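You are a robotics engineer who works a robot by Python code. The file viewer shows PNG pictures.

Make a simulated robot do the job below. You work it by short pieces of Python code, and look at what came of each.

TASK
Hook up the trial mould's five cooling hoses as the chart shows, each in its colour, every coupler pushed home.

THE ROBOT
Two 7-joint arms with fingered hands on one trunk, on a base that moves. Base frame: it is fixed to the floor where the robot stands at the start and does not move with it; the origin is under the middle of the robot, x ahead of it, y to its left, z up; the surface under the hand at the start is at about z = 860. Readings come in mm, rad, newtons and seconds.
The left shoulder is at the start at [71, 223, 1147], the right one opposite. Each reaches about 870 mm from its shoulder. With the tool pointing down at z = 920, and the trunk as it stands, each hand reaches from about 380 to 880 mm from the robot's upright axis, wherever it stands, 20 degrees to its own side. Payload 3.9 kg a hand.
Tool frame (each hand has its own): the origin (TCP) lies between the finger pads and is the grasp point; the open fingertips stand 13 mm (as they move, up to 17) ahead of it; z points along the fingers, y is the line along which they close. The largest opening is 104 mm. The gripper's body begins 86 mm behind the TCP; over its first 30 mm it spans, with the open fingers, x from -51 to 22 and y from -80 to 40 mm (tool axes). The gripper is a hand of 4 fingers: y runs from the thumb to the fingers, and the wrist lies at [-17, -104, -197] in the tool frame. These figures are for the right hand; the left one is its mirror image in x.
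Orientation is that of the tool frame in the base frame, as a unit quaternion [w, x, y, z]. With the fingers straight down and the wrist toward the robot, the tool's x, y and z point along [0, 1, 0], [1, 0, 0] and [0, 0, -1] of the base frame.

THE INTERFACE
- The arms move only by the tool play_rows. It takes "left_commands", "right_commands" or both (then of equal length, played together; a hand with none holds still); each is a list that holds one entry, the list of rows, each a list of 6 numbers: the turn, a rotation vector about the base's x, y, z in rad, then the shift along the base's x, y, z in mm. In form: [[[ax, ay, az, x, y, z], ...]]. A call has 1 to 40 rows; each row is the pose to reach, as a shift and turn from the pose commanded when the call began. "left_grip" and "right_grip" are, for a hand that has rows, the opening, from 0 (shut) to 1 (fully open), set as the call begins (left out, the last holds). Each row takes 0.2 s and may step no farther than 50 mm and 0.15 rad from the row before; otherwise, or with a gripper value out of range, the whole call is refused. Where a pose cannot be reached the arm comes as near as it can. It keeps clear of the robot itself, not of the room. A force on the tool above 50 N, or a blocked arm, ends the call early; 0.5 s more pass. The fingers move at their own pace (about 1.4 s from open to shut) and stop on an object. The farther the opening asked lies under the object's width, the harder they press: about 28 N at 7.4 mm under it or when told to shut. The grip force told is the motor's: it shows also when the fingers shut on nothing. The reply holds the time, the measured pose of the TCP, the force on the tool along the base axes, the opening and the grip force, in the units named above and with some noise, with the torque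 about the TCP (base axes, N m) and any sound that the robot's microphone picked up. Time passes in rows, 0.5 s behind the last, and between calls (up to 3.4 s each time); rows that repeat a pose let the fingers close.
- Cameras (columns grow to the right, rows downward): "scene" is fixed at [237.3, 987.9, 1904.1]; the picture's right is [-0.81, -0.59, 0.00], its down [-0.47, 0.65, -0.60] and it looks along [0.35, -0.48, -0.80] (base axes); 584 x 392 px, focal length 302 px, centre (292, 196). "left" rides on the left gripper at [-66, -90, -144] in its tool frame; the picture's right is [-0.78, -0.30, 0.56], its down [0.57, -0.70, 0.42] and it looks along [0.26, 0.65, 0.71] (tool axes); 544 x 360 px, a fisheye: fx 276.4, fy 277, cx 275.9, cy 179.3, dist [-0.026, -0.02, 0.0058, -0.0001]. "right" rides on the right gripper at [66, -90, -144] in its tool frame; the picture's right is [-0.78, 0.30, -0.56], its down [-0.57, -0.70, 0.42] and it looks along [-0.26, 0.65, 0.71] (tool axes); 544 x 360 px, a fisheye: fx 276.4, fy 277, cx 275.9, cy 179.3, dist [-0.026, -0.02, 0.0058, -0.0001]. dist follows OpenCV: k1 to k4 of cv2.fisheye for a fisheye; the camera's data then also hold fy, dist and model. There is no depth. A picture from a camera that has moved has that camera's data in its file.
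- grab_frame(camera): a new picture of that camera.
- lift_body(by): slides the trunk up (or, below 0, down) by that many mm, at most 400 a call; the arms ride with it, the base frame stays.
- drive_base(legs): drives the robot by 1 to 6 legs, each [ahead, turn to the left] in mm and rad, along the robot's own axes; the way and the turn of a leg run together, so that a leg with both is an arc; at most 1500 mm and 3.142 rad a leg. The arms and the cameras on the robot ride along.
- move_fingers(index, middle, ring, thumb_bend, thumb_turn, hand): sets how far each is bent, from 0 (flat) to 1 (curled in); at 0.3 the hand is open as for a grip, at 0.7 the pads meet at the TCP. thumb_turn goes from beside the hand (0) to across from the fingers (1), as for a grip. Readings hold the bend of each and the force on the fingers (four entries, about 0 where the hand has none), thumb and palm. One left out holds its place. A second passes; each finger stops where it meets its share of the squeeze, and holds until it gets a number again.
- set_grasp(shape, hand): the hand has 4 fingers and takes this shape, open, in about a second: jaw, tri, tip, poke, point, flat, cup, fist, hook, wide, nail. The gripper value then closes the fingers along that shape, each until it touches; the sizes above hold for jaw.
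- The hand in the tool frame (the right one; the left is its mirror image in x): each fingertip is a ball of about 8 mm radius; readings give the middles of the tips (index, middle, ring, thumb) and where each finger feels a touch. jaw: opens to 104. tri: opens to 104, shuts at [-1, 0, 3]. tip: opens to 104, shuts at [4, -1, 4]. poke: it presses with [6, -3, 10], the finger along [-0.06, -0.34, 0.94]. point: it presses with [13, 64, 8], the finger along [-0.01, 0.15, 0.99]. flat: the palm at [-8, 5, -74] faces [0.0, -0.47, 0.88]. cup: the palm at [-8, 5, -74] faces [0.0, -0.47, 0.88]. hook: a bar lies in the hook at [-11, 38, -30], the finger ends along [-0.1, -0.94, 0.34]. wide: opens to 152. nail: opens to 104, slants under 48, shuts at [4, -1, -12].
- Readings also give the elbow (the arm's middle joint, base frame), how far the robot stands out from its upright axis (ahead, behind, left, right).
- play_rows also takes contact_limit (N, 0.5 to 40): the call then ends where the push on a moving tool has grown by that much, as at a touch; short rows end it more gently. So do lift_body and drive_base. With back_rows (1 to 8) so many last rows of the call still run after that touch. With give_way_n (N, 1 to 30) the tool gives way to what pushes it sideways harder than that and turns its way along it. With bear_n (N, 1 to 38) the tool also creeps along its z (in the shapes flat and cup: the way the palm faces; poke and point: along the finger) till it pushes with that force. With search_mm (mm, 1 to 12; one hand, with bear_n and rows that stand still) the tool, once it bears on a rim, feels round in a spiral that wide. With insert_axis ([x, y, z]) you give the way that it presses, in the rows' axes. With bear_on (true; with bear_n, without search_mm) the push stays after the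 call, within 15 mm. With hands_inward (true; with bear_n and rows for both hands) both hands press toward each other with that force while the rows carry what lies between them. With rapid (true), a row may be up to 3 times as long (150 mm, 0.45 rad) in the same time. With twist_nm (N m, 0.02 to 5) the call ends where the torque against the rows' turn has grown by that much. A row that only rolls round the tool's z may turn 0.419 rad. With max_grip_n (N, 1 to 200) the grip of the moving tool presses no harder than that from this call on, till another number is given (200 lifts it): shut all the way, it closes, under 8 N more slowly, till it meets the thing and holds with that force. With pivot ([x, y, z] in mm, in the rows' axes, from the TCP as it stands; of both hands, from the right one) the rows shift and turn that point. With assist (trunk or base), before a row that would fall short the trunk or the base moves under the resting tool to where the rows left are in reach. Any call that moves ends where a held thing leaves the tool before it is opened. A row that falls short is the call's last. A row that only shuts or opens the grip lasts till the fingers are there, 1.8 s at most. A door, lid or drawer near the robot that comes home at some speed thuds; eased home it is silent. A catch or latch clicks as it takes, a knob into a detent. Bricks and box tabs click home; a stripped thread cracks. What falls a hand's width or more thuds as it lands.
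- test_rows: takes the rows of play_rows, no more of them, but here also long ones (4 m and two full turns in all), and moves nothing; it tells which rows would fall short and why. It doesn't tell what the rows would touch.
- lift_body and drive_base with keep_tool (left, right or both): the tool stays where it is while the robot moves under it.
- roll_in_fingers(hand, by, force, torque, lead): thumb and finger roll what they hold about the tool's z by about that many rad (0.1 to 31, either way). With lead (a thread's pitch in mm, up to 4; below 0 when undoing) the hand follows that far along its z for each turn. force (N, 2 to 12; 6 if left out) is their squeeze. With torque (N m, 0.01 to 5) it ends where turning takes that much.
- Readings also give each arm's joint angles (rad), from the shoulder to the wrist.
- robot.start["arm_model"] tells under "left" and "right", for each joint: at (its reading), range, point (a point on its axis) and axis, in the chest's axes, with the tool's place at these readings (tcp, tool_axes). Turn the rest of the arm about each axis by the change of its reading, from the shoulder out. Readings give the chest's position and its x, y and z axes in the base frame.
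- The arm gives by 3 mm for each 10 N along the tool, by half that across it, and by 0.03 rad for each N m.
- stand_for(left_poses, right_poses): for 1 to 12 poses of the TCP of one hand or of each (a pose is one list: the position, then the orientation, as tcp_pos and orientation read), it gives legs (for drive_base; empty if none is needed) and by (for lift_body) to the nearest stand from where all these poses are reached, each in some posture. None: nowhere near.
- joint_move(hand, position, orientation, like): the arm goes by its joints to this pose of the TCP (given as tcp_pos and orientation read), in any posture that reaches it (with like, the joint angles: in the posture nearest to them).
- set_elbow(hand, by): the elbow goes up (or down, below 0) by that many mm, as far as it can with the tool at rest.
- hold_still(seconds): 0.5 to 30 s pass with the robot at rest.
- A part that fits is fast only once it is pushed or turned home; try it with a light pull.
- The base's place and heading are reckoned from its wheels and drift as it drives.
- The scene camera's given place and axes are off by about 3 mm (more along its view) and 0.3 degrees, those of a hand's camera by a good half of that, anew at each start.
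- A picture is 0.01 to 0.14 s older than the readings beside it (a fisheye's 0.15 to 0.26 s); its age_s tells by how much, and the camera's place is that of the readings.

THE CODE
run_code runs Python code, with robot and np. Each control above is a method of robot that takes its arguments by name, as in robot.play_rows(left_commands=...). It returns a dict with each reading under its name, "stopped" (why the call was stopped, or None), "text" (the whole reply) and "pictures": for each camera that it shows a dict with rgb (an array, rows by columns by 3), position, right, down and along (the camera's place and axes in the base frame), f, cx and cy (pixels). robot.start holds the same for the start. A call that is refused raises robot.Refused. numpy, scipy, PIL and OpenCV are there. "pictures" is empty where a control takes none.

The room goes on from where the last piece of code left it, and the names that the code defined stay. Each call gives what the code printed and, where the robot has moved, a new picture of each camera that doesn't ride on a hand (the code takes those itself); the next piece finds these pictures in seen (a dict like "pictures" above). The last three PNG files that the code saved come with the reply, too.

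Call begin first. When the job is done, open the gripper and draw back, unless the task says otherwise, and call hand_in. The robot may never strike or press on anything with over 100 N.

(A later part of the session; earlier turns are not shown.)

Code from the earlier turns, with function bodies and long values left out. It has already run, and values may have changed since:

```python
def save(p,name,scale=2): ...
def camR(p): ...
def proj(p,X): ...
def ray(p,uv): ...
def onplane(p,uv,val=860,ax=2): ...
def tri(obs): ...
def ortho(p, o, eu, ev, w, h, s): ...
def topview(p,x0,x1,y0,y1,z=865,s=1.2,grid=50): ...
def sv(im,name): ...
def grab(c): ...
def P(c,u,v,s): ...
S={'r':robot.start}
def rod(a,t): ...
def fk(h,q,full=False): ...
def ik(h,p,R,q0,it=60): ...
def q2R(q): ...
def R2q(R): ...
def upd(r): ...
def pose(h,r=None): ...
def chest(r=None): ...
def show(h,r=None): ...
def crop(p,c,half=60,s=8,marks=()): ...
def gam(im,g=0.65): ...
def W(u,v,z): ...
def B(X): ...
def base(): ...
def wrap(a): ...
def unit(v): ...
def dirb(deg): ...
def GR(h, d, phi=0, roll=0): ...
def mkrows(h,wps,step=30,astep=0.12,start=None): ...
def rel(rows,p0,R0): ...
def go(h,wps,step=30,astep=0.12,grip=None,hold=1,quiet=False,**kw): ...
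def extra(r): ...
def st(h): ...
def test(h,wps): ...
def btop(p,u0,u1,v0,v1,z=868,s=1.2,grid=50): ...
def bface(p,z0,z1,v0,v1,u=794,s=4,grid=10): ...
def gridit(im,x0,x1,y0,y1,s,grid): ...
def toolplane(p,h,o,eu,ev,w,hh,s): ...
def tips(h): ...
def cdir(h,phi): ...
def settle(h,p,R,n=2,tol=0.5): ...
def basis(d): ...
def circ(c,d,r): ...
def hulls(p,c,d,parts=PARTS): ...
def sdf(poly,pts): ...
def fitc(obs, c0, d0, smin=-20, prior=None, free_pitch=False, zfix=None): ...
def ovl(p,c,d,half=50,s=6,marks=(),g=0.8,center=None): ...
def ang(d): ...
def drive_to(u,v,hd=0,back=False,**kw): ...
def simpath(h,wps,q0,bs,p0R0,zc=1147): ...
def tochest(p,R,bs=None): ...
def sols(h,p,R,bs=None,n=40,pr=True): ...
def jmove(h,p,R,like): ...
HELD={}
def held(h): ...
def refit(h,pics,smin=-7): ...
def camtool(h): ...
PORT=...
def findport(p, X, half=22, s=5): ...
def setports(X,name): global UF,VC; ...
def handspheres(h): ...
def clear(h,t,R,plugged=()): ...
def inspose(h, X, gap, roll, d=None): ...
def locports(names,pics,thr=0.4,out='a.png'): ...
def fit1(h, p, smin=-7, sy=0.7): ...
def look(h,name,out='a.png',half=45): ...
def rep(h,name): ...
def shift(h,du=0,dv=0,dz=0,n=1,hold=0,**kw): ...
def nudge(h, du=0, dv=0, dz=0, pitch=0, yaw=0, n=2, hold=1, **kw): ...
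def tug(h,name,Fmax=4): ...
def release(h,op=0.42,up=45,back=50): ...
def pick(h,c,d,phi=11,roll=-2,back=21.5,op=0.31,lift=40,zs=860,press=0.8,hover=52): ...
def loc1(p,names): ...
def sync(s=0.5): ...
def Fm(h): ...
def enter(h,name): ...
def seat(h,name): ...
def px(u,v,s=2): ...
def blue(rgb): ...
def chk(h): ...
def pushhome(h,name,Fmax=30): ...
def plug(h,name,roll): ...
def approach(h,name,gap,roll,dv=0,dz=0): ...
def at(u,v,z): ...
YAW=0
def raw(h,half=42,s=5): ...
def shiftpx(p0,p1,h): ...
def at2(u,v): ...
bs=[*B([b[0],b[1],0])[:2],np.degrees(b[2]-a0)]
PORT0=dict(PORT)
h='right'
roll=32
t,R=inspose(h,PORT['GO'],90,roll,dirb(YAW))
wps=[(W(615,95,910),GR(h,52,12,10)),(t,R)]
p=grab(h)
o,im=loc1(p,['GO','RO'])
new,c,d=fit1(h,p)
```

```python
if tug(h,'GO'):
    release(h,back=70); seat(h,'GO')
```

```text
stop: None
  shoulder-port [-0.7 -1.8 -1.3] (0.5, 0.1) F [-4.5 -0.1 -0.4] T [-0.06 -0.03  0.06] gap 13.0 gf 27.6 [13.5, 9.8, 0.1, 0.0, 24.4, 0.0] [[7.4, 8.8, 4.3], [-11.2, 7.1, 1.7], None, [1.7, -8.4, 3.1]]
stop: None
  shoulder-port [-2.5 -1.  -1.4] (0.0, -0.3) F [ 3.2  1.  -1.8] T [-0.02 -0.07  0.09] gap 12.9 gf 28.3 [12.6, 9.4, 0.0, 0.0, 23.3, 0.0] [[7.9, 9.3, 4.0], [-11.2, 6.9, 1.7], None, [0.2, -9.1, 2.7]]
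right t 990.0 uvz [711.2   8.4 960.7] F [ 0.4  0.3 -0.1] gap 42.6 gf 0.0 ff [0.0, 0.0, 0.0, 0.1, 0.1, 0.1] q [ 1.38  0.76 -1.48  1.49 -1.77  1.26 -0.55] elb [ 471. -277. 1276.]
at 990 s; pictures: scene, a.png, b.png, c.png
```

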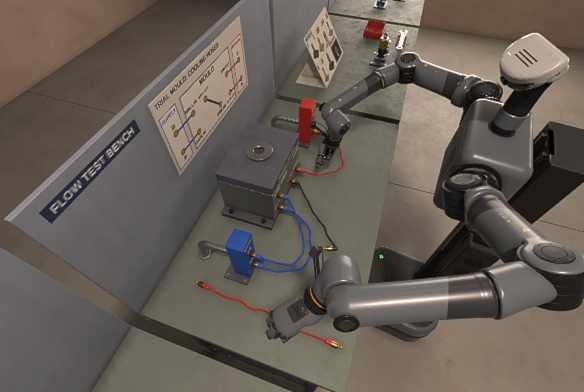

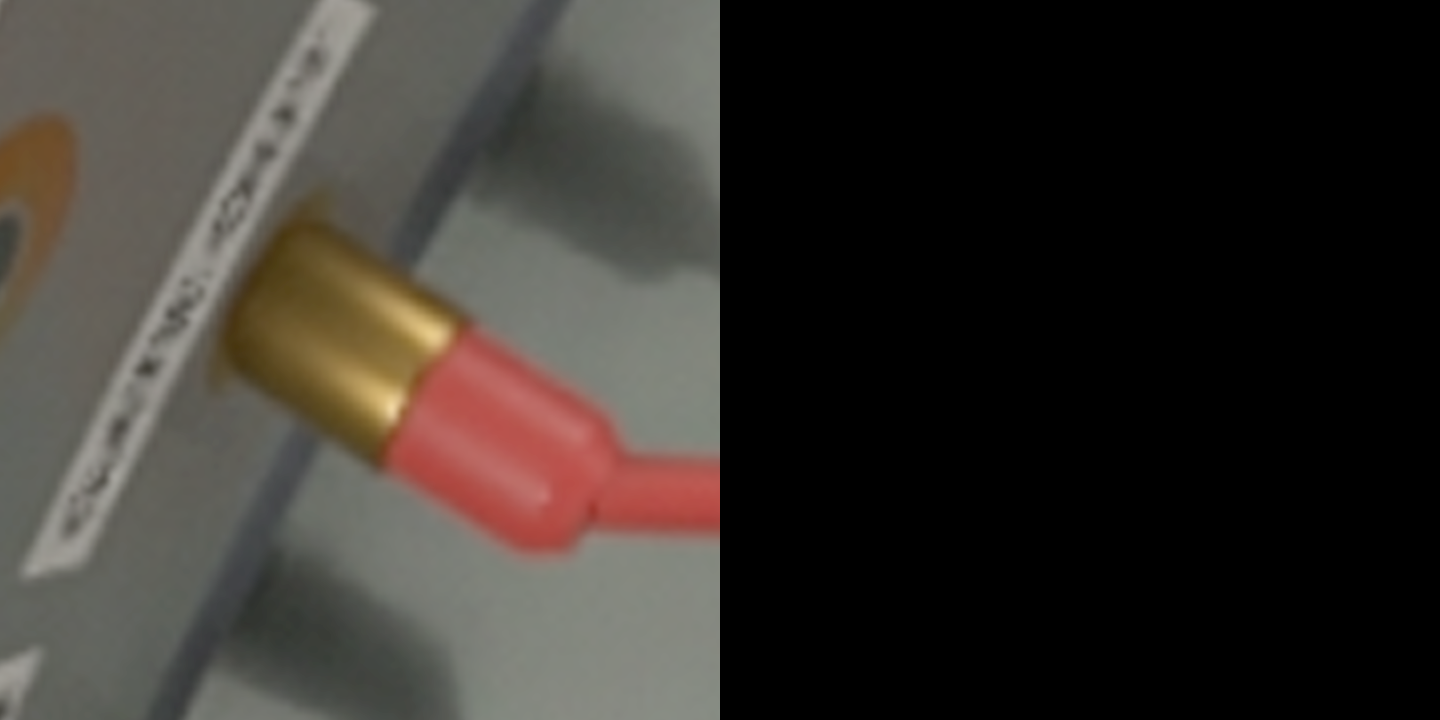

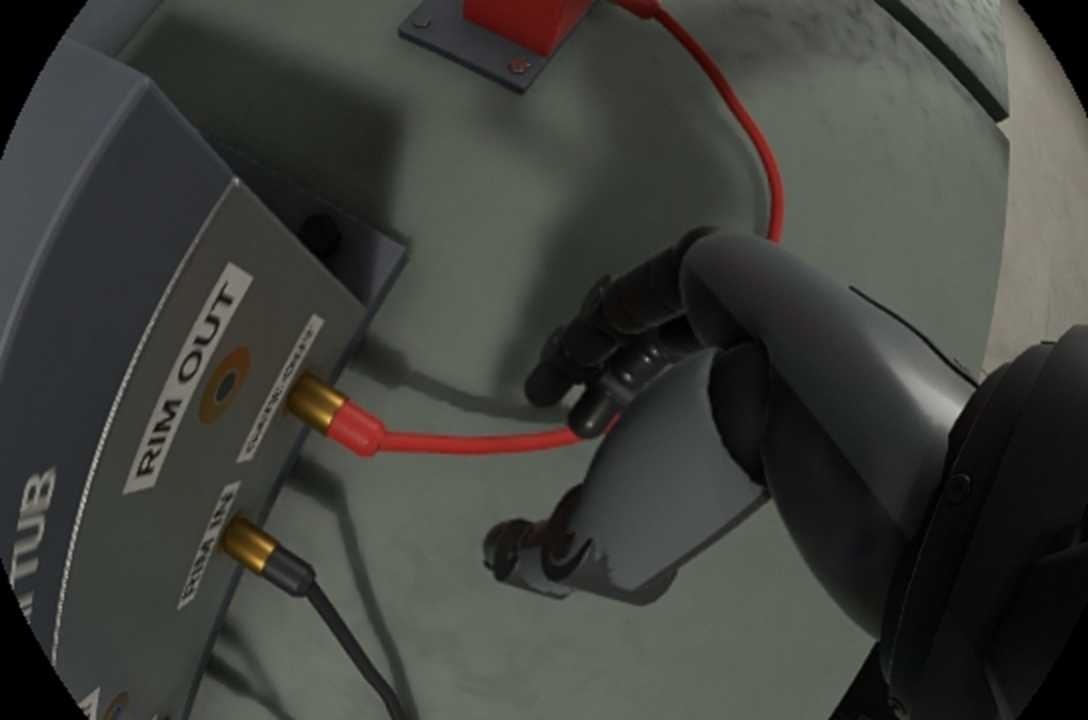

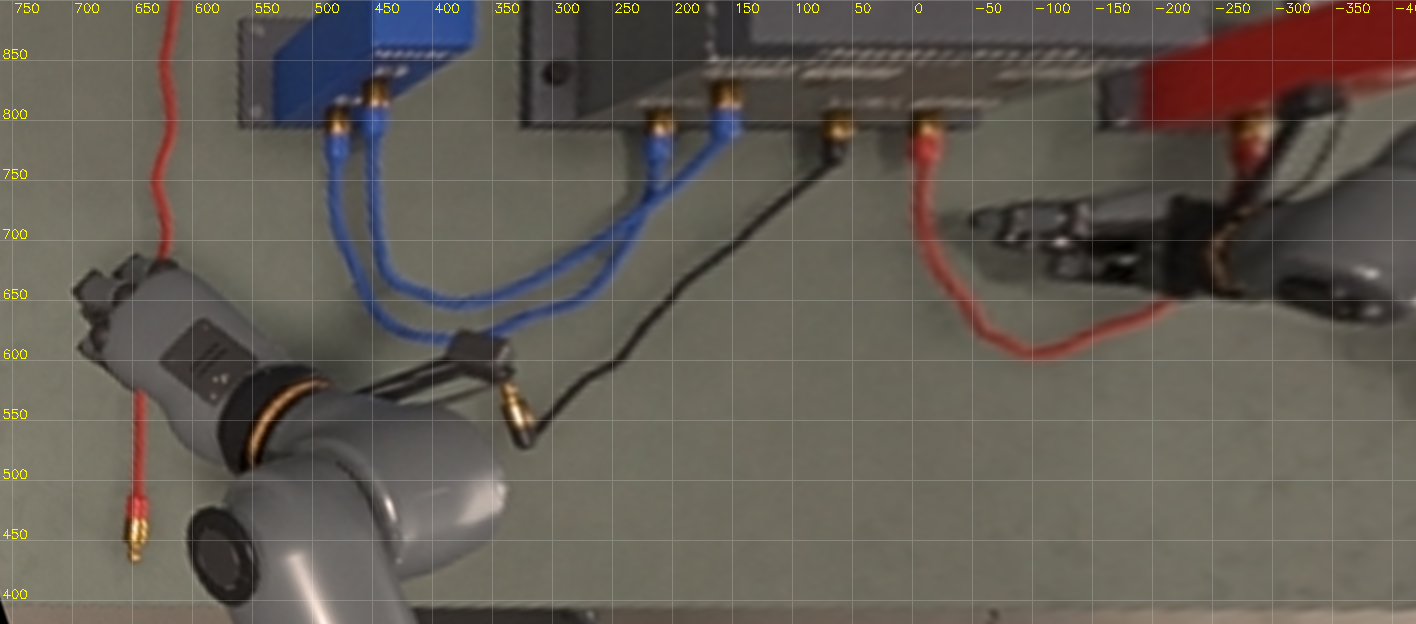

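```python
h='right'
r=go(h,[(W(650,-60,1060),GR(h,5,12,20)),(W(600,-350,1150),GR(h,20,5,0))],step=30,hold=1,grip=0.31)
h='left'
wps=[(W(620,480,1100),GR(h,-20,0,0)),(W(590,330,1000),GR(h,25,0,0)),(W(585,316,875),GR(h,25,0,0)),(W(555,375,875),GR(h,35,0,0)),(W(545,350,940),GR(h,70,12,-2)),(W(545,350,872),GR(h,70,12,-2)),(W(570,260,940),GR(h,40,12,0)),(W(700,178,992),GR(h,0,12,5)),(W(784,178,992),GR(h,0,12,5))]
q=simpath(h,wps,S['r']['left_joint angles'],bs,pose(h),chest()[0][2])
for roll in (-10,0,10,20):
    t,R=inspose(h,PORT['WO'],-3,roll,dirb(YAW)); print(roll,clear(h,t,R,['RI','GI','WI','GO']))
```

```text
right t 993.9 uvz [ 600.3 -351.8 1151. ] F [ 0.6 -0.5  0.6] gap 31.8 gf 0.1 ff [0.0, 0.0, 0.0, 0.0, 0.0, 0.0] q [ 1.56  1.84 -1.44  2.03 -1.9   1.49 -1.47] elb [ 228. -410. 1385.]
[ 620.  480. 1100.] err 0.0 margin 0.18 [ 0.84  2.02 -0.9   2.13 -1.87  1.49 -1.31]
[ 590.  330. 1000.] err 0.0 margin 0.15 [ 1.49  1.31 -1.74  1.92 -1.59  1.77 -0.15]
[585. 316. 875.] err 0.0 margin 0.34 [ 1.33  1.06 -1.86  1.72 -1.69  1.55 -0.06]
[555. 375. 875.] err 0.0 margin 0.46 [ 1.22  1.27 -1.8   1.8  -1.7   1.54 -0.02]
[545. 350. 940.] err 0.0 margin 0.35 [ 1.32  1.27 -1.79  1.8  -1.4   1.66  0.57]
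[545. 350. 872.] err 0.0 margin 0.4 [ 1.19  1.15 -1.79  1.66 -1.47  1.56  0.56]
[570. 260. 940.] err 0.0 margin 0.38 [ 1.52  0.95 -1.9   1.82 -1.5   1.63  0.43]
[700. 178. 992.] err 0.0 margin 0.39 [ 1.72  0.81 -1.88  1.63 -1.67  1.53 -0.25]
[784. 178. 992.] err 0.0 margin 0.48 [ 1.66  0.71 -1.85  1.27 -1.68  1.51 -0.49]
-10 {'flange': (28, 'mould'), 'index': (3, 'mould'), 'mid': (21, 'mould'), 'thumb': (10, 'mould')}
0 {'index': (3, 'mould'), 'mid': (21, 'WI'), 'ring': (29, 'WI'), 'thumb': (10, 'mould')}
10 {'index': (3, 'mould'), 'mid': (11, 'WI'), 'ring': (20, 'WI'), 'thumb': (10, 'mould')}
20 {'index': (3, 'mould'), 'mid': (0, 'WI'), 'ring': (11, 'WI'), 'thumb': (10, 'mould')}
at 994 s; pictures: scene
```

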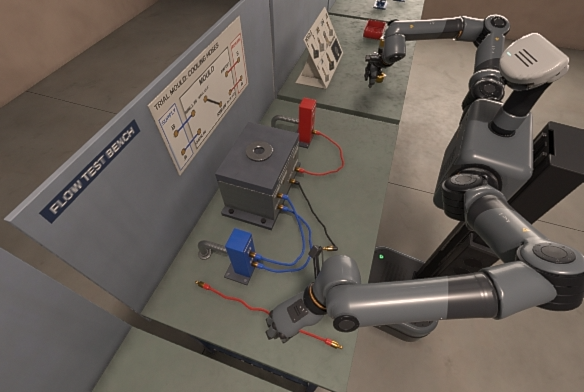

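```python
h='left'
r=go(h,[(W(620,480,1100),GR(h,-20,0,0)),(W(575,325,1010),GR(h,25,0,0))],step=30,hold=1)
r=upd(robot.set_grasp(shape='poke',hand=h)); print(S['r'][h+'_fingertips'])
tip=np.array(S['r'][h+'_fingertips'][0]); R=GR(h,25,0,0)
r=go(h,at(584,316,925),step=10,hold=2,contact_limit=5); sync(); p=grab(h)
c,d,e=fitc([p],W(575,339,870.5),dirb(20),-20,zfix=870.5); print(B(c),ang(d),e); print(tips(h).round(0))
sv(btop(p,480,680,240,440,868,4,20),'a.png'); save(p,'b.png')
```

```text
left t 997.5 uvz [ 575.1  325.  1008.3] F [-0.8  0.6  0.2] gap 31.3 gf 0.1 ff [0.0, 0.0, 0.0, 0.0, 0.0, 0.0] q [ 1.16  1.32 -1.34  1.97 -1.7   1.96 -0.12] elb [ 461.  519. 1301.]
[[-6.1, -4.6, 1.1], [11.2, -3.6, -41.7], [30.3, -7.1, -49.9], [-17.5, 2.3, -33.8]]
left t 1003.3 uvz [577.  317.5 928.4] F [-0.1  0.1 -0.1] gap 0.0 gf 0.1 ff [0.0, 0.1, 0.0, 0.0, 0.1, 0.1] q [ 1.14  1.2  -1.49  1.87 -1.78  1.8  -0.08] elb [ 477.  498. 1267.]
[578.121 336.717 870.5  ] (23.3, 0.0) 0.315464904959625
[[587. 312. 929.]
 [569. 310. 974.]
 [553. 298. 982.]
 [594. 323. 964.]]
at 1004 s; pictures: scene, a.png, b.png
```

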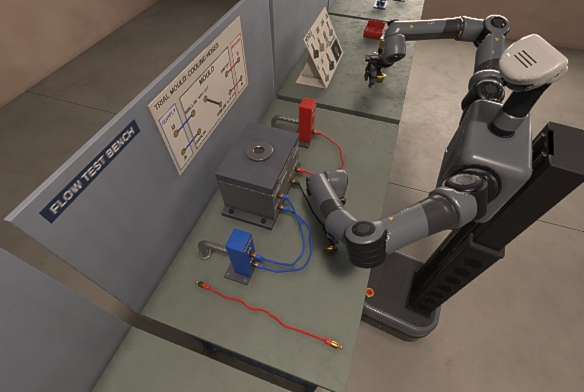

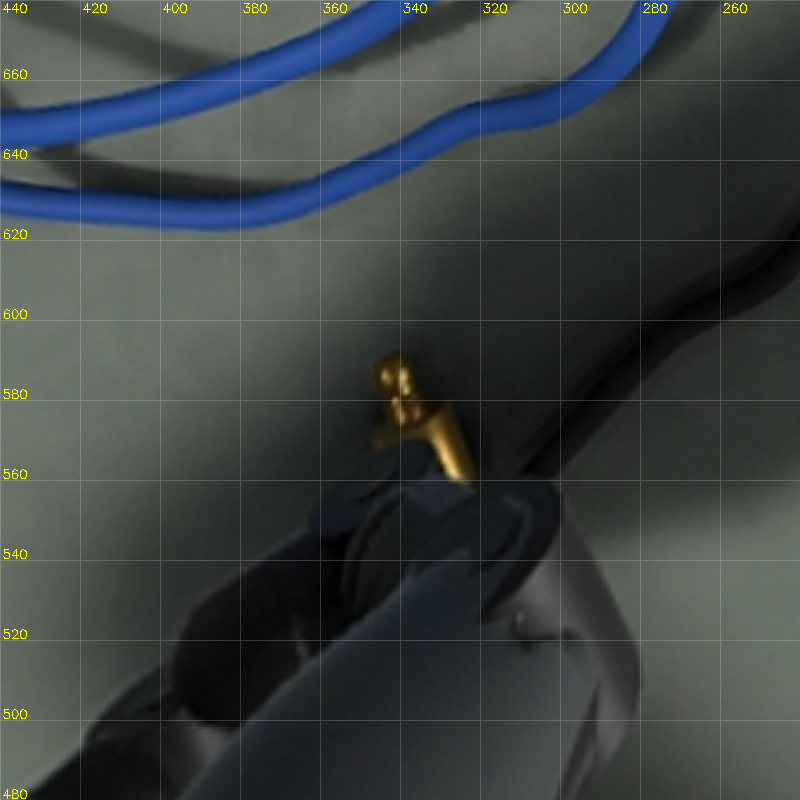

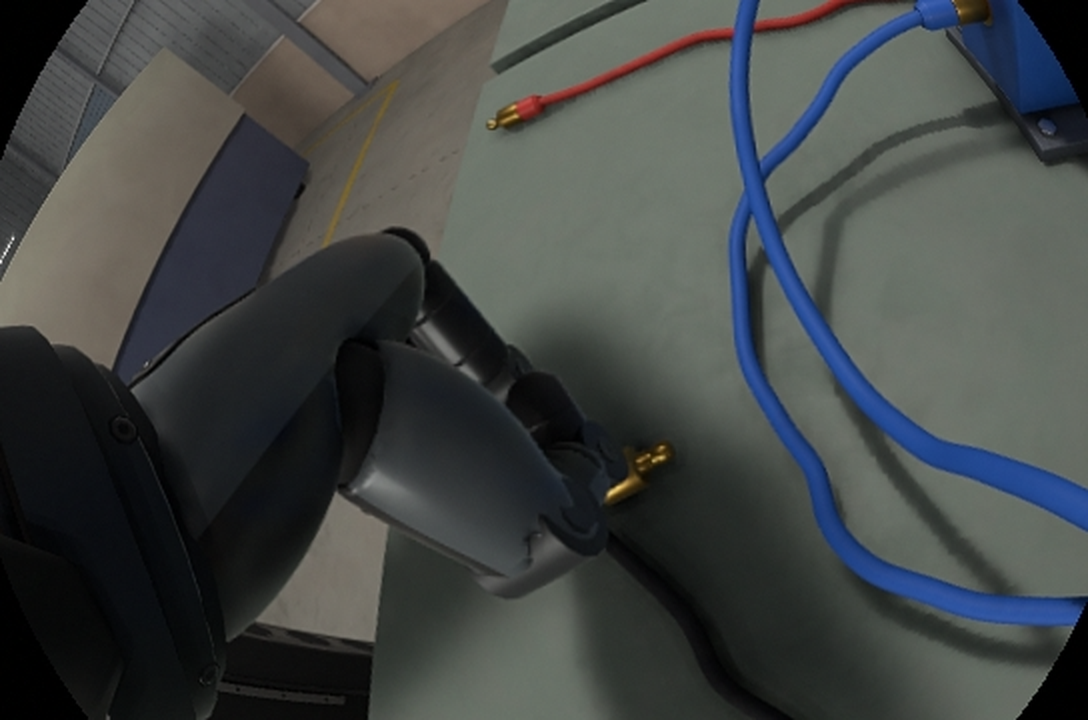

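```python
tip=np.array(S['r'][h+'_fingertips'][0]); print(tip)
r=go(h,at(583,311,885),step=6,hold=1,contact_limit=3)
r=go(h,at(583,311,864),step=2,hold=0,contact_limit=1.5); zt=pose(h)[0][2]; print(zt,tips(h)[0])
if tips(h)[0][2]<876:
    r=go(h,[at2(583,311),at2(575,322),at2(570,336),at2(562,350)],step=3,hold=1,contact_limit=6)
    r=go(h,(pose(h)[0]+W(4,-5,0),None),step=3,hold=0)
    r=go(h,(pose(h)[0]+W(0,0,80),None),step=10,hold=2)
sync(); p=grab(h); sv(btop(p,480,680,240,440,868,4,20),'a.png'); sv(btop(grab('scene'),380,900,-20,760,868,1.5),'c.png')
```

```text
[-6.3 -9.4 -0.1]
left t 1006.3 uvz [571.  316.8 886.8] F [-0.9  0.1 -0.2] gap 0.0 gf 0.1 ff [0.0, 0.0, 0.0, 0.0, 0.0, 0.0] q [ 1.08  1.14 -1.52  1.8  -1.84  1.74 -0.06] elb [ 485.  493. 1247.]
!! stopped in row 11 (left hand): the force on the tool changed by as much as was asked; the commanded pose now lies on the row's line, as far along as the tool got err 5.0 0.2 left rows 0
left t 1009.0 uvz [572.3 316.7 868.8] F [-0.7 -0.3  0.5] gap 0.0 gf 0.0 ff [0.8, 0.0, 0.0, 0.0, 0.1, 0.1] q [ 1.06  1.1  -1.53  1.76 -1.86  1.71 -0.07] elb [ 484.  486. 1238.]
  >> stopped in row 11 (left hand): the force on the tool changed by as much as was asked; the commanded pose now lies on the row's line, as far along as the tool got
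868.8 [581.395 312.204 868.835]
!! stopped in row 3 (left hand): the force on the tool changed by as much as was asked; the commanded pose now lies on the row's line, as far along as the tool got err 45.8 0.5 left rows 0
left t 1010.1 uvz [574.5 315.8 872.2] F [ 0.4 -0.4  3.8] gap 0.0 gf 0.0 ff [4.2, 0.0, 0.0, 0.0, 0.0, 0.0] q [ 1.06  1.11 -1.53  1.76 -1.86  1.72 -0.08] elb [ 483.  488. 1241.]
  >> stopped in row 3 (left hand): the force on the tool changed by as much as was asked; the commanded pose now lies on the row's line, as far along as the tool got
left t 1011.2 uvz [577.5 312.  872.6] F [-1.9  0.4  6.8] gap 0.0 gf 0.1 ff [7.3, 0.0, 0.0, 0.0, 0.0, 0.0] q [ 1.07  1.09 -1.53  1.74 -1.85  1.73 -0.08] elb [ 489.  482. 1236.]
left t 1013.9 uvz [577.  314.2 950.4] F [-0.2 -0.1 -0.1] gap 0.0 gf 0.1 ff [0.0, 0.0, 0.1, 0.0, 0.0, 0.0] q [ 1.16  1.22 -1.46  1.89 -1.75  1.84 -0.09] elb [ 480.  501. 1277.]
at 1014 s; pictures: scene, a.png, c.png
```

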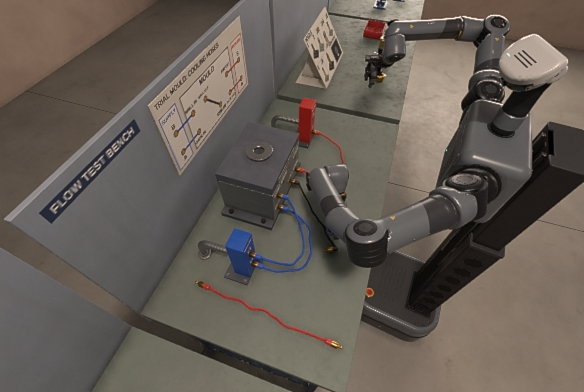

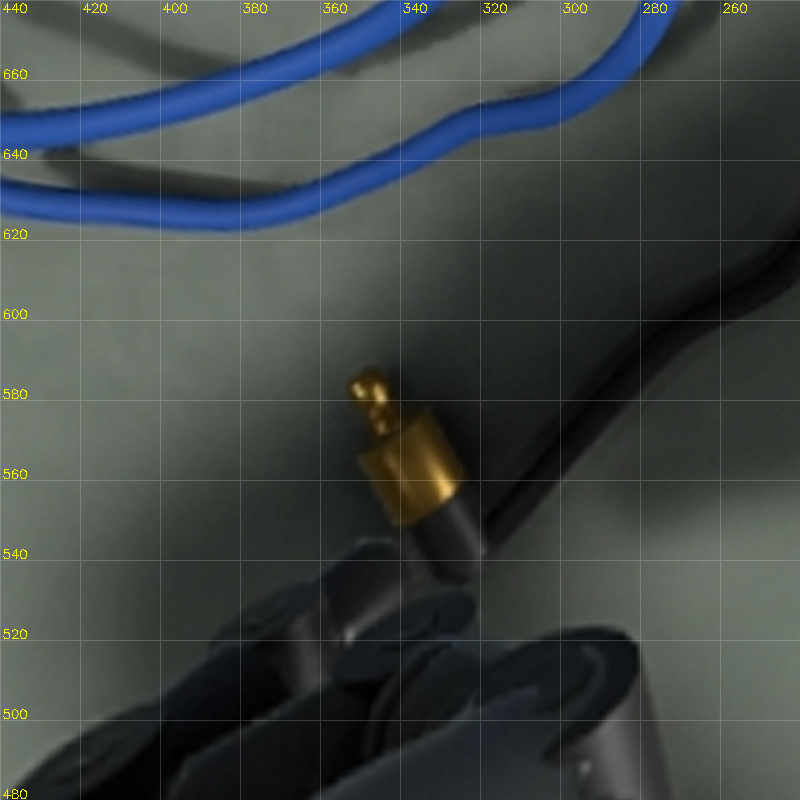

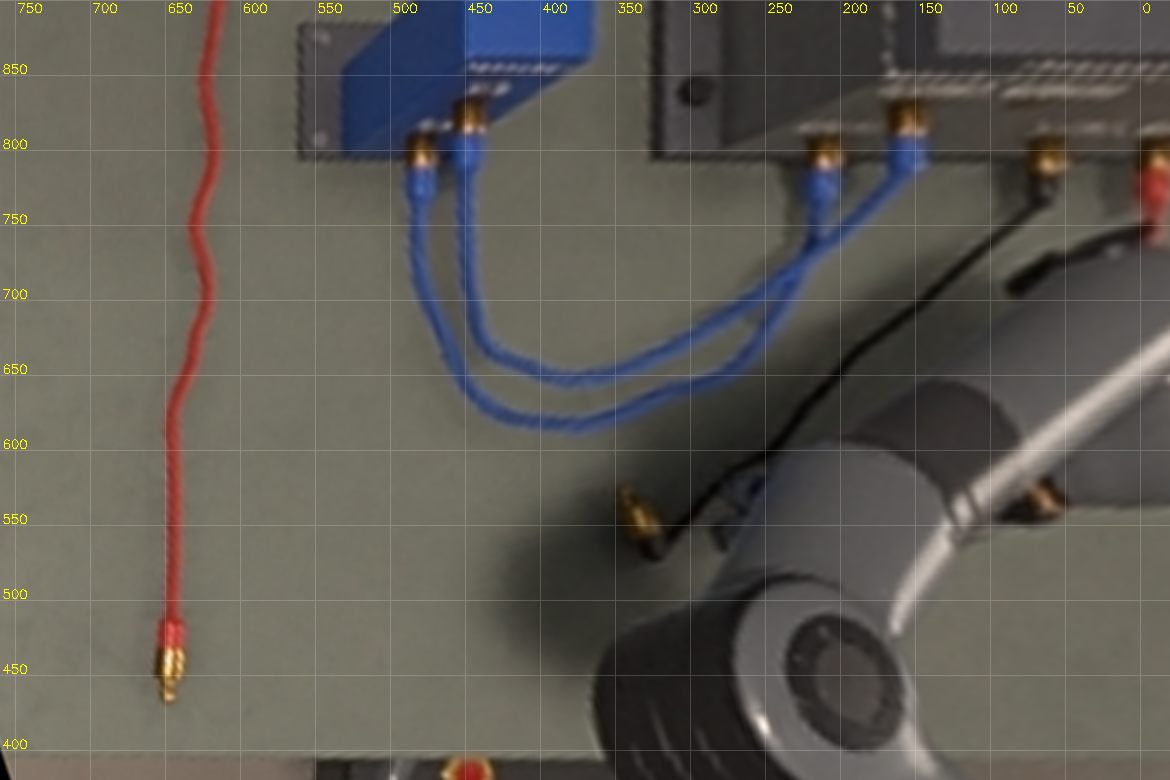

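```python
tip=np.array(S['r'][h+'_fingertips'][0]); print(tip); zt=873.7
r=go(h,at(580,314,890),step=8,hold=1,contact_limit=3)
r=go(h,at2(580,314),step=2,hold=1,contact_limit=2); print(tips(h)[0])
if not r['stopped']:
    r=go(h,[at2(575,324),at2(569,338),at2(560,352)],step=3,hold=1,contact_limit=5); print(tips(h)[0])
    r=go(h,(pose(h)[0]+W(4,-4,4),None),step=3,hold=0)
r=go(h,(pose(h)[0]+W(0,0,80),None),step=10,hold=2)
sync(); p=grab(h); sv(btop(p,480,680,240,440,868,4,20),'a.png'); sv(btop(grab('scene'),380,900,-20,760,868,1.5),'c.png')
```

```text
[-7.2 -0.4  2.6]
left t 1017.2 uvz [573.8 309.2 891.3] F [-0.1  0.9 -0.2] gap 0.0 gf 0.1 ff [0.0, 0.0, 0.0, 0.0, 0.0, 0.0] q [ 1.08  1.12 -1.5   1.8  -1.83  1.76 -0.06] elb [ 486.  489. 1246.]
left t 1019.3 uvz [574.4 312.3 874.2] F [-0.4 -0.2 -0.1] gap 0.0 gf 0.1 ff [0.1, 0.0, 0.0, 0.0, 0.0, 0.0] q [ 1.06  1.1  -1.52  1.77 -1.85  1.74 -0.06] elb [ 486.  485. 1239.]
[581.054 315.032 871.618]
left t 1022.9 uvz [551.9 349.6 876.7] F [-0.   0.9  0. ] gap 0.0 gf 0.0 ff [0.2, 0.0, 0.1, 0.0, 0.1, 0.0] q [ 1.03  1.23 -1.53  1.87 -1.88  1.69 -0.08] elb [ 464.  515. 1251.]
[558.619 352.284 874.114]
left t 1024.0 uvz [556.5 345.1 880.9] F [-0.9  0.8 -0.2] gap 0.0 gf 0.1 ff [0.0, 0.1, 0.0, 0.0, 0.0, 0.1] q [ 1.04  1.22 -1.53  1.86 -1.87  1.7  -0.08] elb [ 465.  513. 1252.]
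left t 1026.1 uvz [557.9 345.5 958.5] F [-0.1 -0.2  0.3] gap 0.0 gf 0.0 ff [0.0, 0.1, 0.1, 0.0, 0.0, 0.1] q [ 1.13  1.36 -1.45  2.   -1.76  1.83 -0.11] elb [ 453.  528. 1294.]
at 1027 s; pictures: scene, a.png, c.png
```

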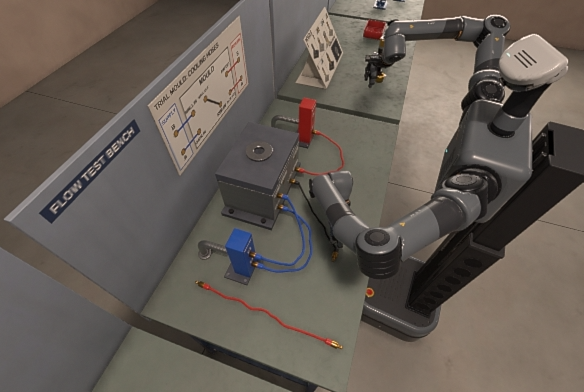

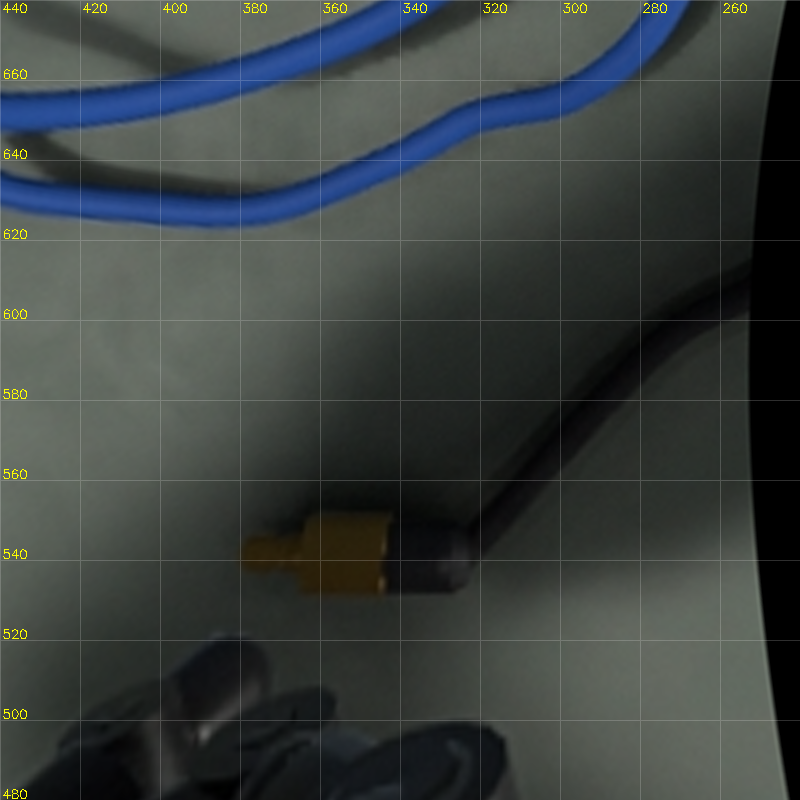

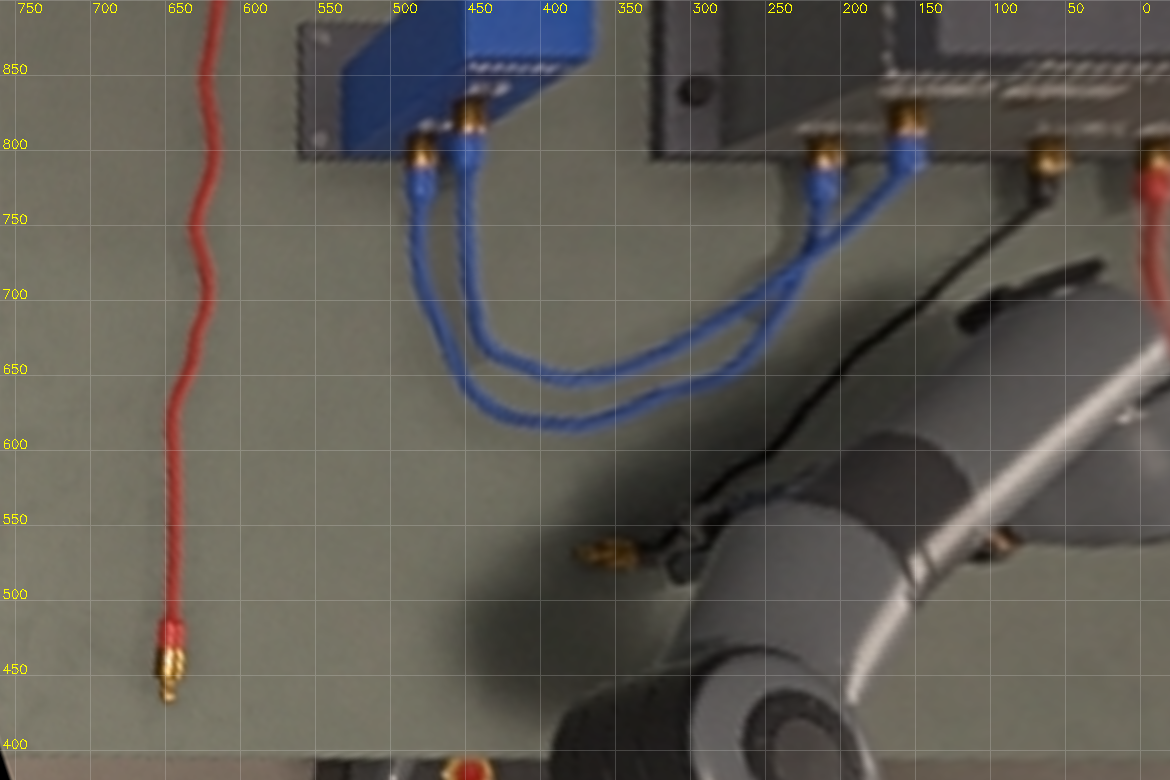

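```python
r=upd(robot.set_grasp(shape='tri',hand=h))
wps=[(W(542,336,945),GR(h,90,12,-2))]
simpath(h,wps+[(W(542,342,872),None)],S['r']['left_joint angles'],bs,pose(h),chest()[0][2])
r=go(h,wps,step=15,grip=0.31,hold=5); sync(); p=grab(h)
c,d,e=fitc([p],W(542,364,870.5),dirb(90),-20,zfix=870.5); print(B(c),ang(d),e); sv(ovl(p,c,d,60,6),'b.png')
if e<0.2: print(pick(h,c,d,phi=12,lift=25))
```

```text
[542. 336. 945.] err 0.0 margin 0.26 [ 1.28  1.3  -1.75  1.74 -1.22  1.61  0.77]
[542. 342. 872.] err 0.0 margin 0.44 [ 1.13  1.19 -1.73  1.6  -1.3   1.53  0.73]
left t 1030.8 uvz [542.7 337.  945.8] F [ 0.  -0.2  0. ] gap 32.1 gf 0.1 ff [0.1, 0.0, 0.0, 0.0, 0.1, 0.0] q [ 1.03  1.3  -1.42  1.74 -1.33  1.74  0.81] elb [ 451.  523. 1268.]
[541.904 360.569 870.5  ] (88.7, 0.0) 0.11305242939161814
fit [542.085 359.527 870.5  ] (88.5, 0.0) 0.117
!! stopped in row 6 (left hand): the force on the tool changed by as much as was asked; the commanded pose now lies on the row's line, as far along as the tool got err 5.6 0.2 left rows 0
  >> stopped in row 6 (left hand): the force on the tool changed by as much as was asked; the commanded pose now lies on the row's line, as far along as the tool got
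[[516.3, 347.2, 874.3], [515.9, 328.1, 869.5], [566.1, 337.2, 871.2]] [-0.5 -1.   5.5]
left t 1040.0 uvz [540.5 337.  875. ] F [ 0.1 -0.3  2.3] gap 10.2 gf 27.5 ff [15.1, 11.6, 0.1, 0.1, 27.2, 0.1] q [ 0.95  1.18 -1.47  1.61 -1.42  1.65  0.75] elb [ 463.  510. 1227.]
[[-8.2, 9.1, 5.0], [11.0, 6.8, 3.5], None, [0.4, -9.0, 2.6]]
held (array([-22.4  ,   2.151,   9.361]), array([-0.978,  0.033,  0.206])) 0.115
left t 1041.3 uvz [541.  338.5 899.6] F [-0.2 -0.1  0. ] gap 10.2 gf 27.8 ff [14.3, 11.9, 0.0, 0.0, 26.4, 0.1] q [ 0.97  1.23 -1.45  1.66 -1.4   1.68  0.76] elb [ 457.  516. 1241.]
[[-8.1, 9.0, 5.5], [11.6, 6.8, 3.3], None, [-0.1, -9.0, 2.5]]
held (array([-21.011,   2.333,   8.944]), array([-0.978,  0.033,  0.204])) 0.118 world [539.156 360.969 895.191] (90.4, -0.0)
True
at 1041 s; pictures: scene, b.png, a.png
```

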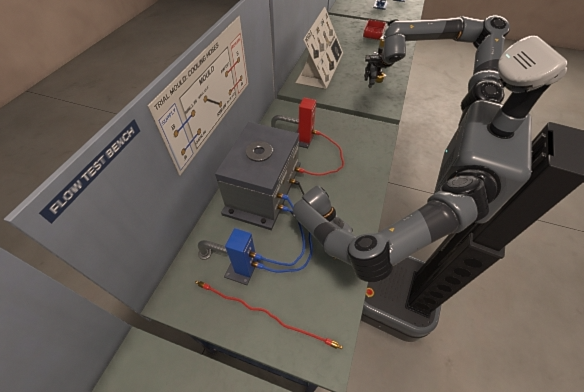

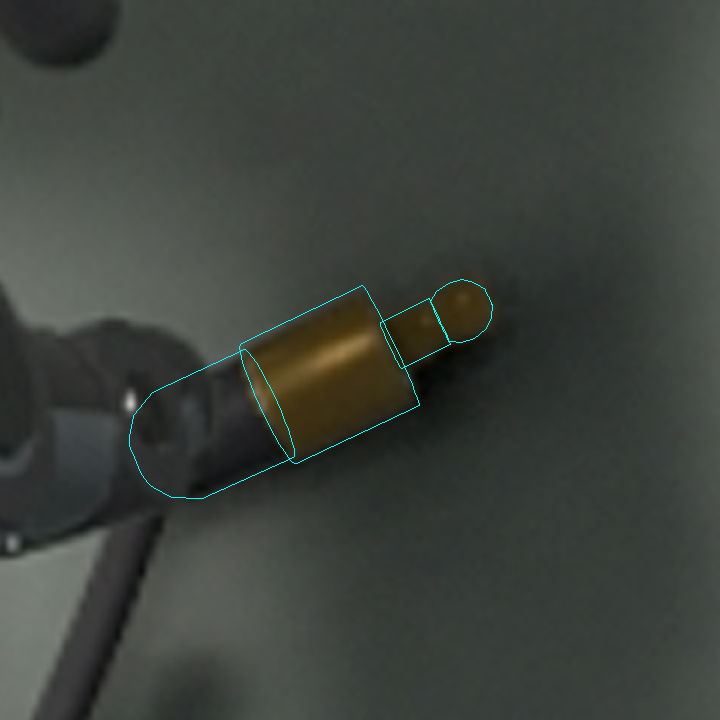

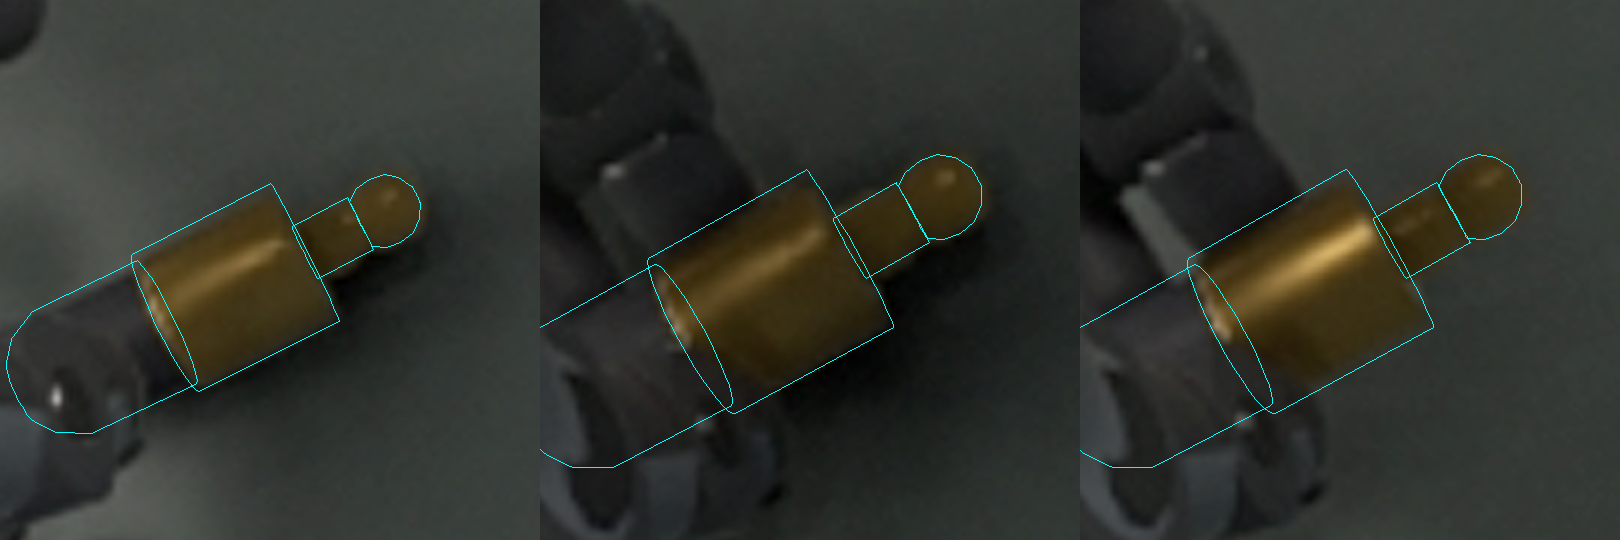

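```python
roll=-3
t,R=inspose(h,PORT['WO'],90,roll,dirb(YAW))
wps=[(W(550,280,925),GR(h,88,12,-2)),(W(590,210,965),GR(h,60,12,-2)),(W(645,180,995),GR(h,25,12,-2)),(t,R)]
r=go(h,wps,step=12,astep=0.08,hold=2,contact_limit=6)
sync(); p=grab(h); o,im=loc1(p,['WO']); new,c,d=fit1(h,p); sv(np.hstack([im]),'a.png'); save(p,'b.png'); sv(ovl(p,c,d,45,6),'c.png')
```

```text
left t 1052.9 uvz [ 695.1  172.8 1001.2] F [-0.1  0.1  0.2] gap 8.9 gf 28.4 ff [14.2, 11.8, 0.0, 0.0, 27.6, 0.0] q [ 1.76  0.72 -1.88  1.58 -1.68  1.67 -0.26] elb [ 546.  339. 1360.]
WO [806.3 176.9 996.5] 0.74
held (array([-21.3  ,   1.917,   9.384]), array([-0.981,  0.062,  0.184])) 0.122 world [717.856 174.284 996.512] (1.8, 1.7)
at 1053 s; pictures: scene, a.png, b.png, c.png
```

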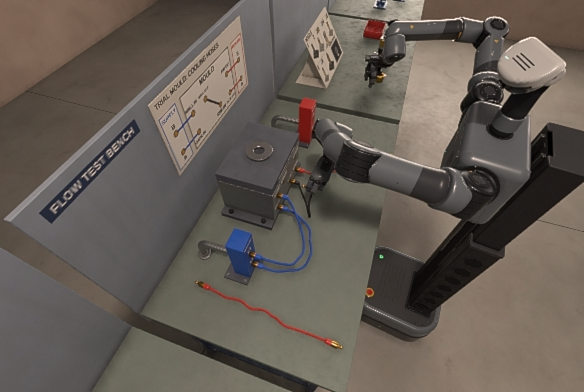

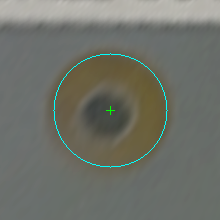

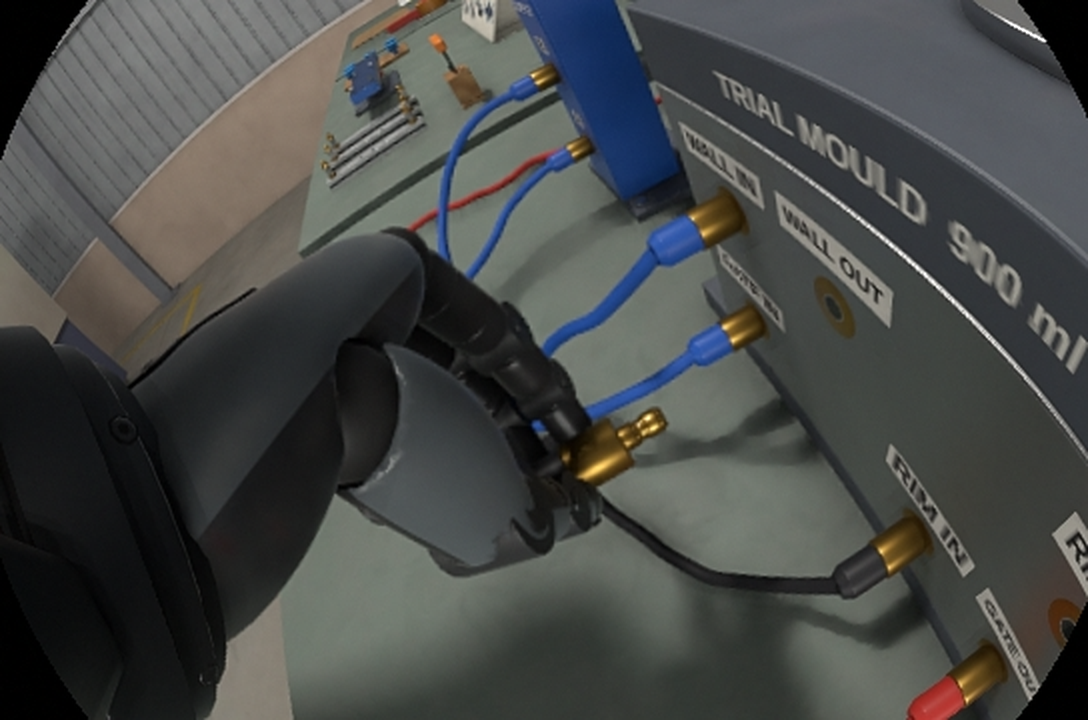

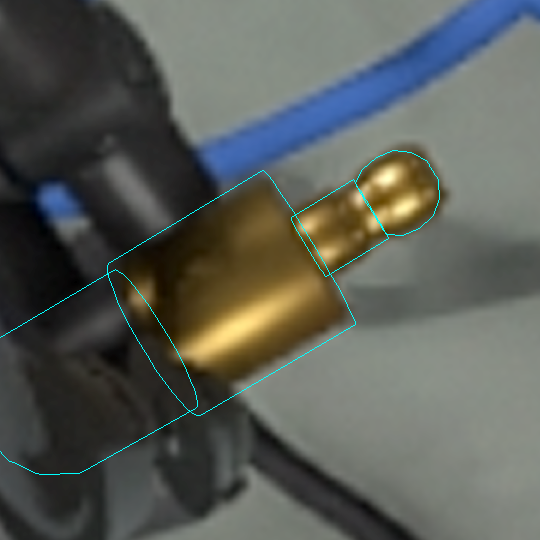

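```python
HELD[h]=new; setports(o['WO'],'WO')
ok=plug(h,'WO',roll)
```

```text
left t 1056.9 uvz [750.4 175.6 999.8] F [ 0.1  0.4 -0.5] gap 8.9 gf 28.1 ff [14.2, 12.0, 0.0, 0.0, 27.6, 0.1] q [ 1.73  0.69 -1.88  1.38 -1.7   1.63 -0.47] elb [ 553.  333. 1351.]
held (array([-19.499,   3.638,   7.934]), array([-0.982,  0.074,  0.176])) 0.181 world [771.171 178.113 995.644] (0.6, 0.3)
fit rejected
shoulder-port [-33.3  -0.5  -2. ] (-0.1, -0.2)
nose error [-22.3  -0.6  -2.1]
stop: None
  shoulder-port [-30.9   1.1   1.9] (-0.1, -0.2) F [ 0.8 -0.6  0. ] T [ 0.01  0.01 -0.03] gap 8.9 gf 27.9 [14.2, 12.1, 0.0, 0.0, 27.6, 0.0] [[-7.7, 8.6, 3.9], [11.3, 7.4, 3.9], None, [-0.6, -8.9, 2.8]]
stop: stopped in row 24 (left hand): the force on the tool changed by as much as was asked; the commanded pose now lies on the row's line, as far along as the tool got
  shoulder-port [-10.2  -0.2   1. ] (-0.1, -0.2) F [-2.   0.3 -0.1] T [0.   0.   0.02] gap 8.2 gf 28.0 [14.3, 13.3, 0.1, 0.1, 27.9, 0.1] [[-7.2, 9.4, 4.5], [11.1, 6.9, 4.3], None, [-0.1, -9.8, 3.1]]
  >> stopped in row 24 (left hand): the force on the tool changed by as much as was asked; the commanded pose now lies on the row's line, as far along as the tool got
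stop: None
  shoulder-port [-5.8 -0.3  0.3] (-1.4, -0.1) F [-5.2 -0.1  0.5] T [ 0.01 -0.01 -0.01] gap 6.5 gf 28.4 [13.8, 12.4, 0.1, 0.0, 28.0, 0.1] [[-7.5, 8.1, 5.8], [11.2, 5.6, 4.7], None, [-0.1, -8.9, 4.3]]
  >> the left tool went since the first touch: [4.2, 2.7, -0.2]
stop: None
  shoulder-port [-5.2 -0.   0.6] (-1.0, -0.3) F [-8.5 -0.2  2.1] T [-0.01  0.    0.01] gap 6.5 gf 28.3 [13.1, 13.4, 0.0, 0.0, 28.7, 0.0] [[-8.5, 7.8, 5.6], [11.0, 5.2, 5.0], None, [0.7, -9.0, 4.2]]
stop: None
  shoulder-port [-3.   0.5  1. ] (-0.2, 0.5) F [-11.6  -0.    1.6] T [-0.    0.03  0.01] gap 6.5 gf 27.8 [12.7, 14.1, 0.0, 0.0, 29.1, 0.1] [[-8.0, 8.4, 5.8], [10.9, 6.8, 3.5], None, [0.6, -9.6, 3.5]]
stop: None
  shoulder-port [-3.3  2.1  2.5] (-0.1, 0.3) F [-15.7   0.7   1.2] T [ 0.04  0.04 -0.03] gap 6.5 gf 27.8 [13.2, 14.0, 0.0, 0.1, 29.6, 0.2] [[-7.6, 8.2, 5.9], [10.4, 6.1, 4.0], None, [1.5, -9.0, 3.9]]
stop: None
  shoulder-port [0.9 0.4 1. ] (-0.2, 0.4) F [-13.   -0.    1.8] T [-0.   -0.01  0.01] gap 6.5 gf 27.8 [14.0, 12.6, 0.0, 0.0, 29.2, 0.1] [[-8.6, 7.4, 6.8], [11.2, 6.9, 4.0], None, [0.4, -10.4, 3.3]]
  >> heard: snap
snap True
at 1084 s; pictures: scene, b.png
```

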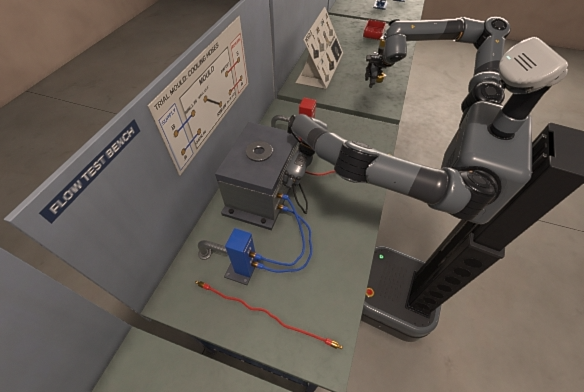

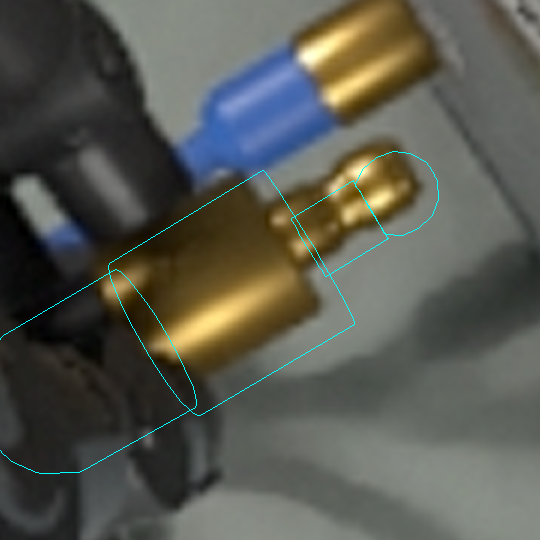

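```python
if tug(h,'WO'):
    release(h,op=0.38,back=70); seat(h,'WO')
```

```text
stop: None
  shoulder-port [0.4 0.3 1. ] (0.3, 0.7) F [-5.7 -0.5  1.3] T [-0.   -0.04 -0.07] gap 6.5 gf 28.4 [13.6, 12.1, 0.0, 0.0, 28.1, 0.1] [[-8.1, 7.5, 5.6], [11.9, 6.2, 3.8], None, [0.4, -9.5, 4.5]]
stop: None
  shoulder-port [-0.4  1.1  2. ] (-0.0, -0.1) F [ 2.  -1.7  1.2] T [ 0.   -0.09 -0.1 ] gap 6.2 gf 27.7 [13.5, 11.3, 0.0, 0.0, 27.9, 0.1] [[-8.2, 8.0, 5.9], [11.6, 6.0, 4.8], None, [-1.4, -9.8, 3.5]]
stop: None
  shoulder-port [-0.8  1.2  2. ] (-0.0, -0.3) F [ 4.9 -2.   0.4] T [ 0.   -0.09 -0.09] gap 6.2 gf 28.4 [13.0, 11.4, 0.1, 0.0, 27.7, 0.1] [[-7.4, 8.0, 5.8], [11.0, 6.2, 3.2], None, [-0.9, -10.0, 4.0]]
left t 1093.3 uvz [ 712.3  175.8 1047.5] F [-0.1 -0.1  0.1] gap 39.8 gf 0.2 ff [0.1, 0.0, 0.1, 0.1, 0.1, 0.1] q [ 1.81  0.8  -1.83  1.57 -1.65  1.72 -0.41] elb [ 542.  353. 1378.]
at 1093 s; pictures: scene, a.png, b.png, c.png
```

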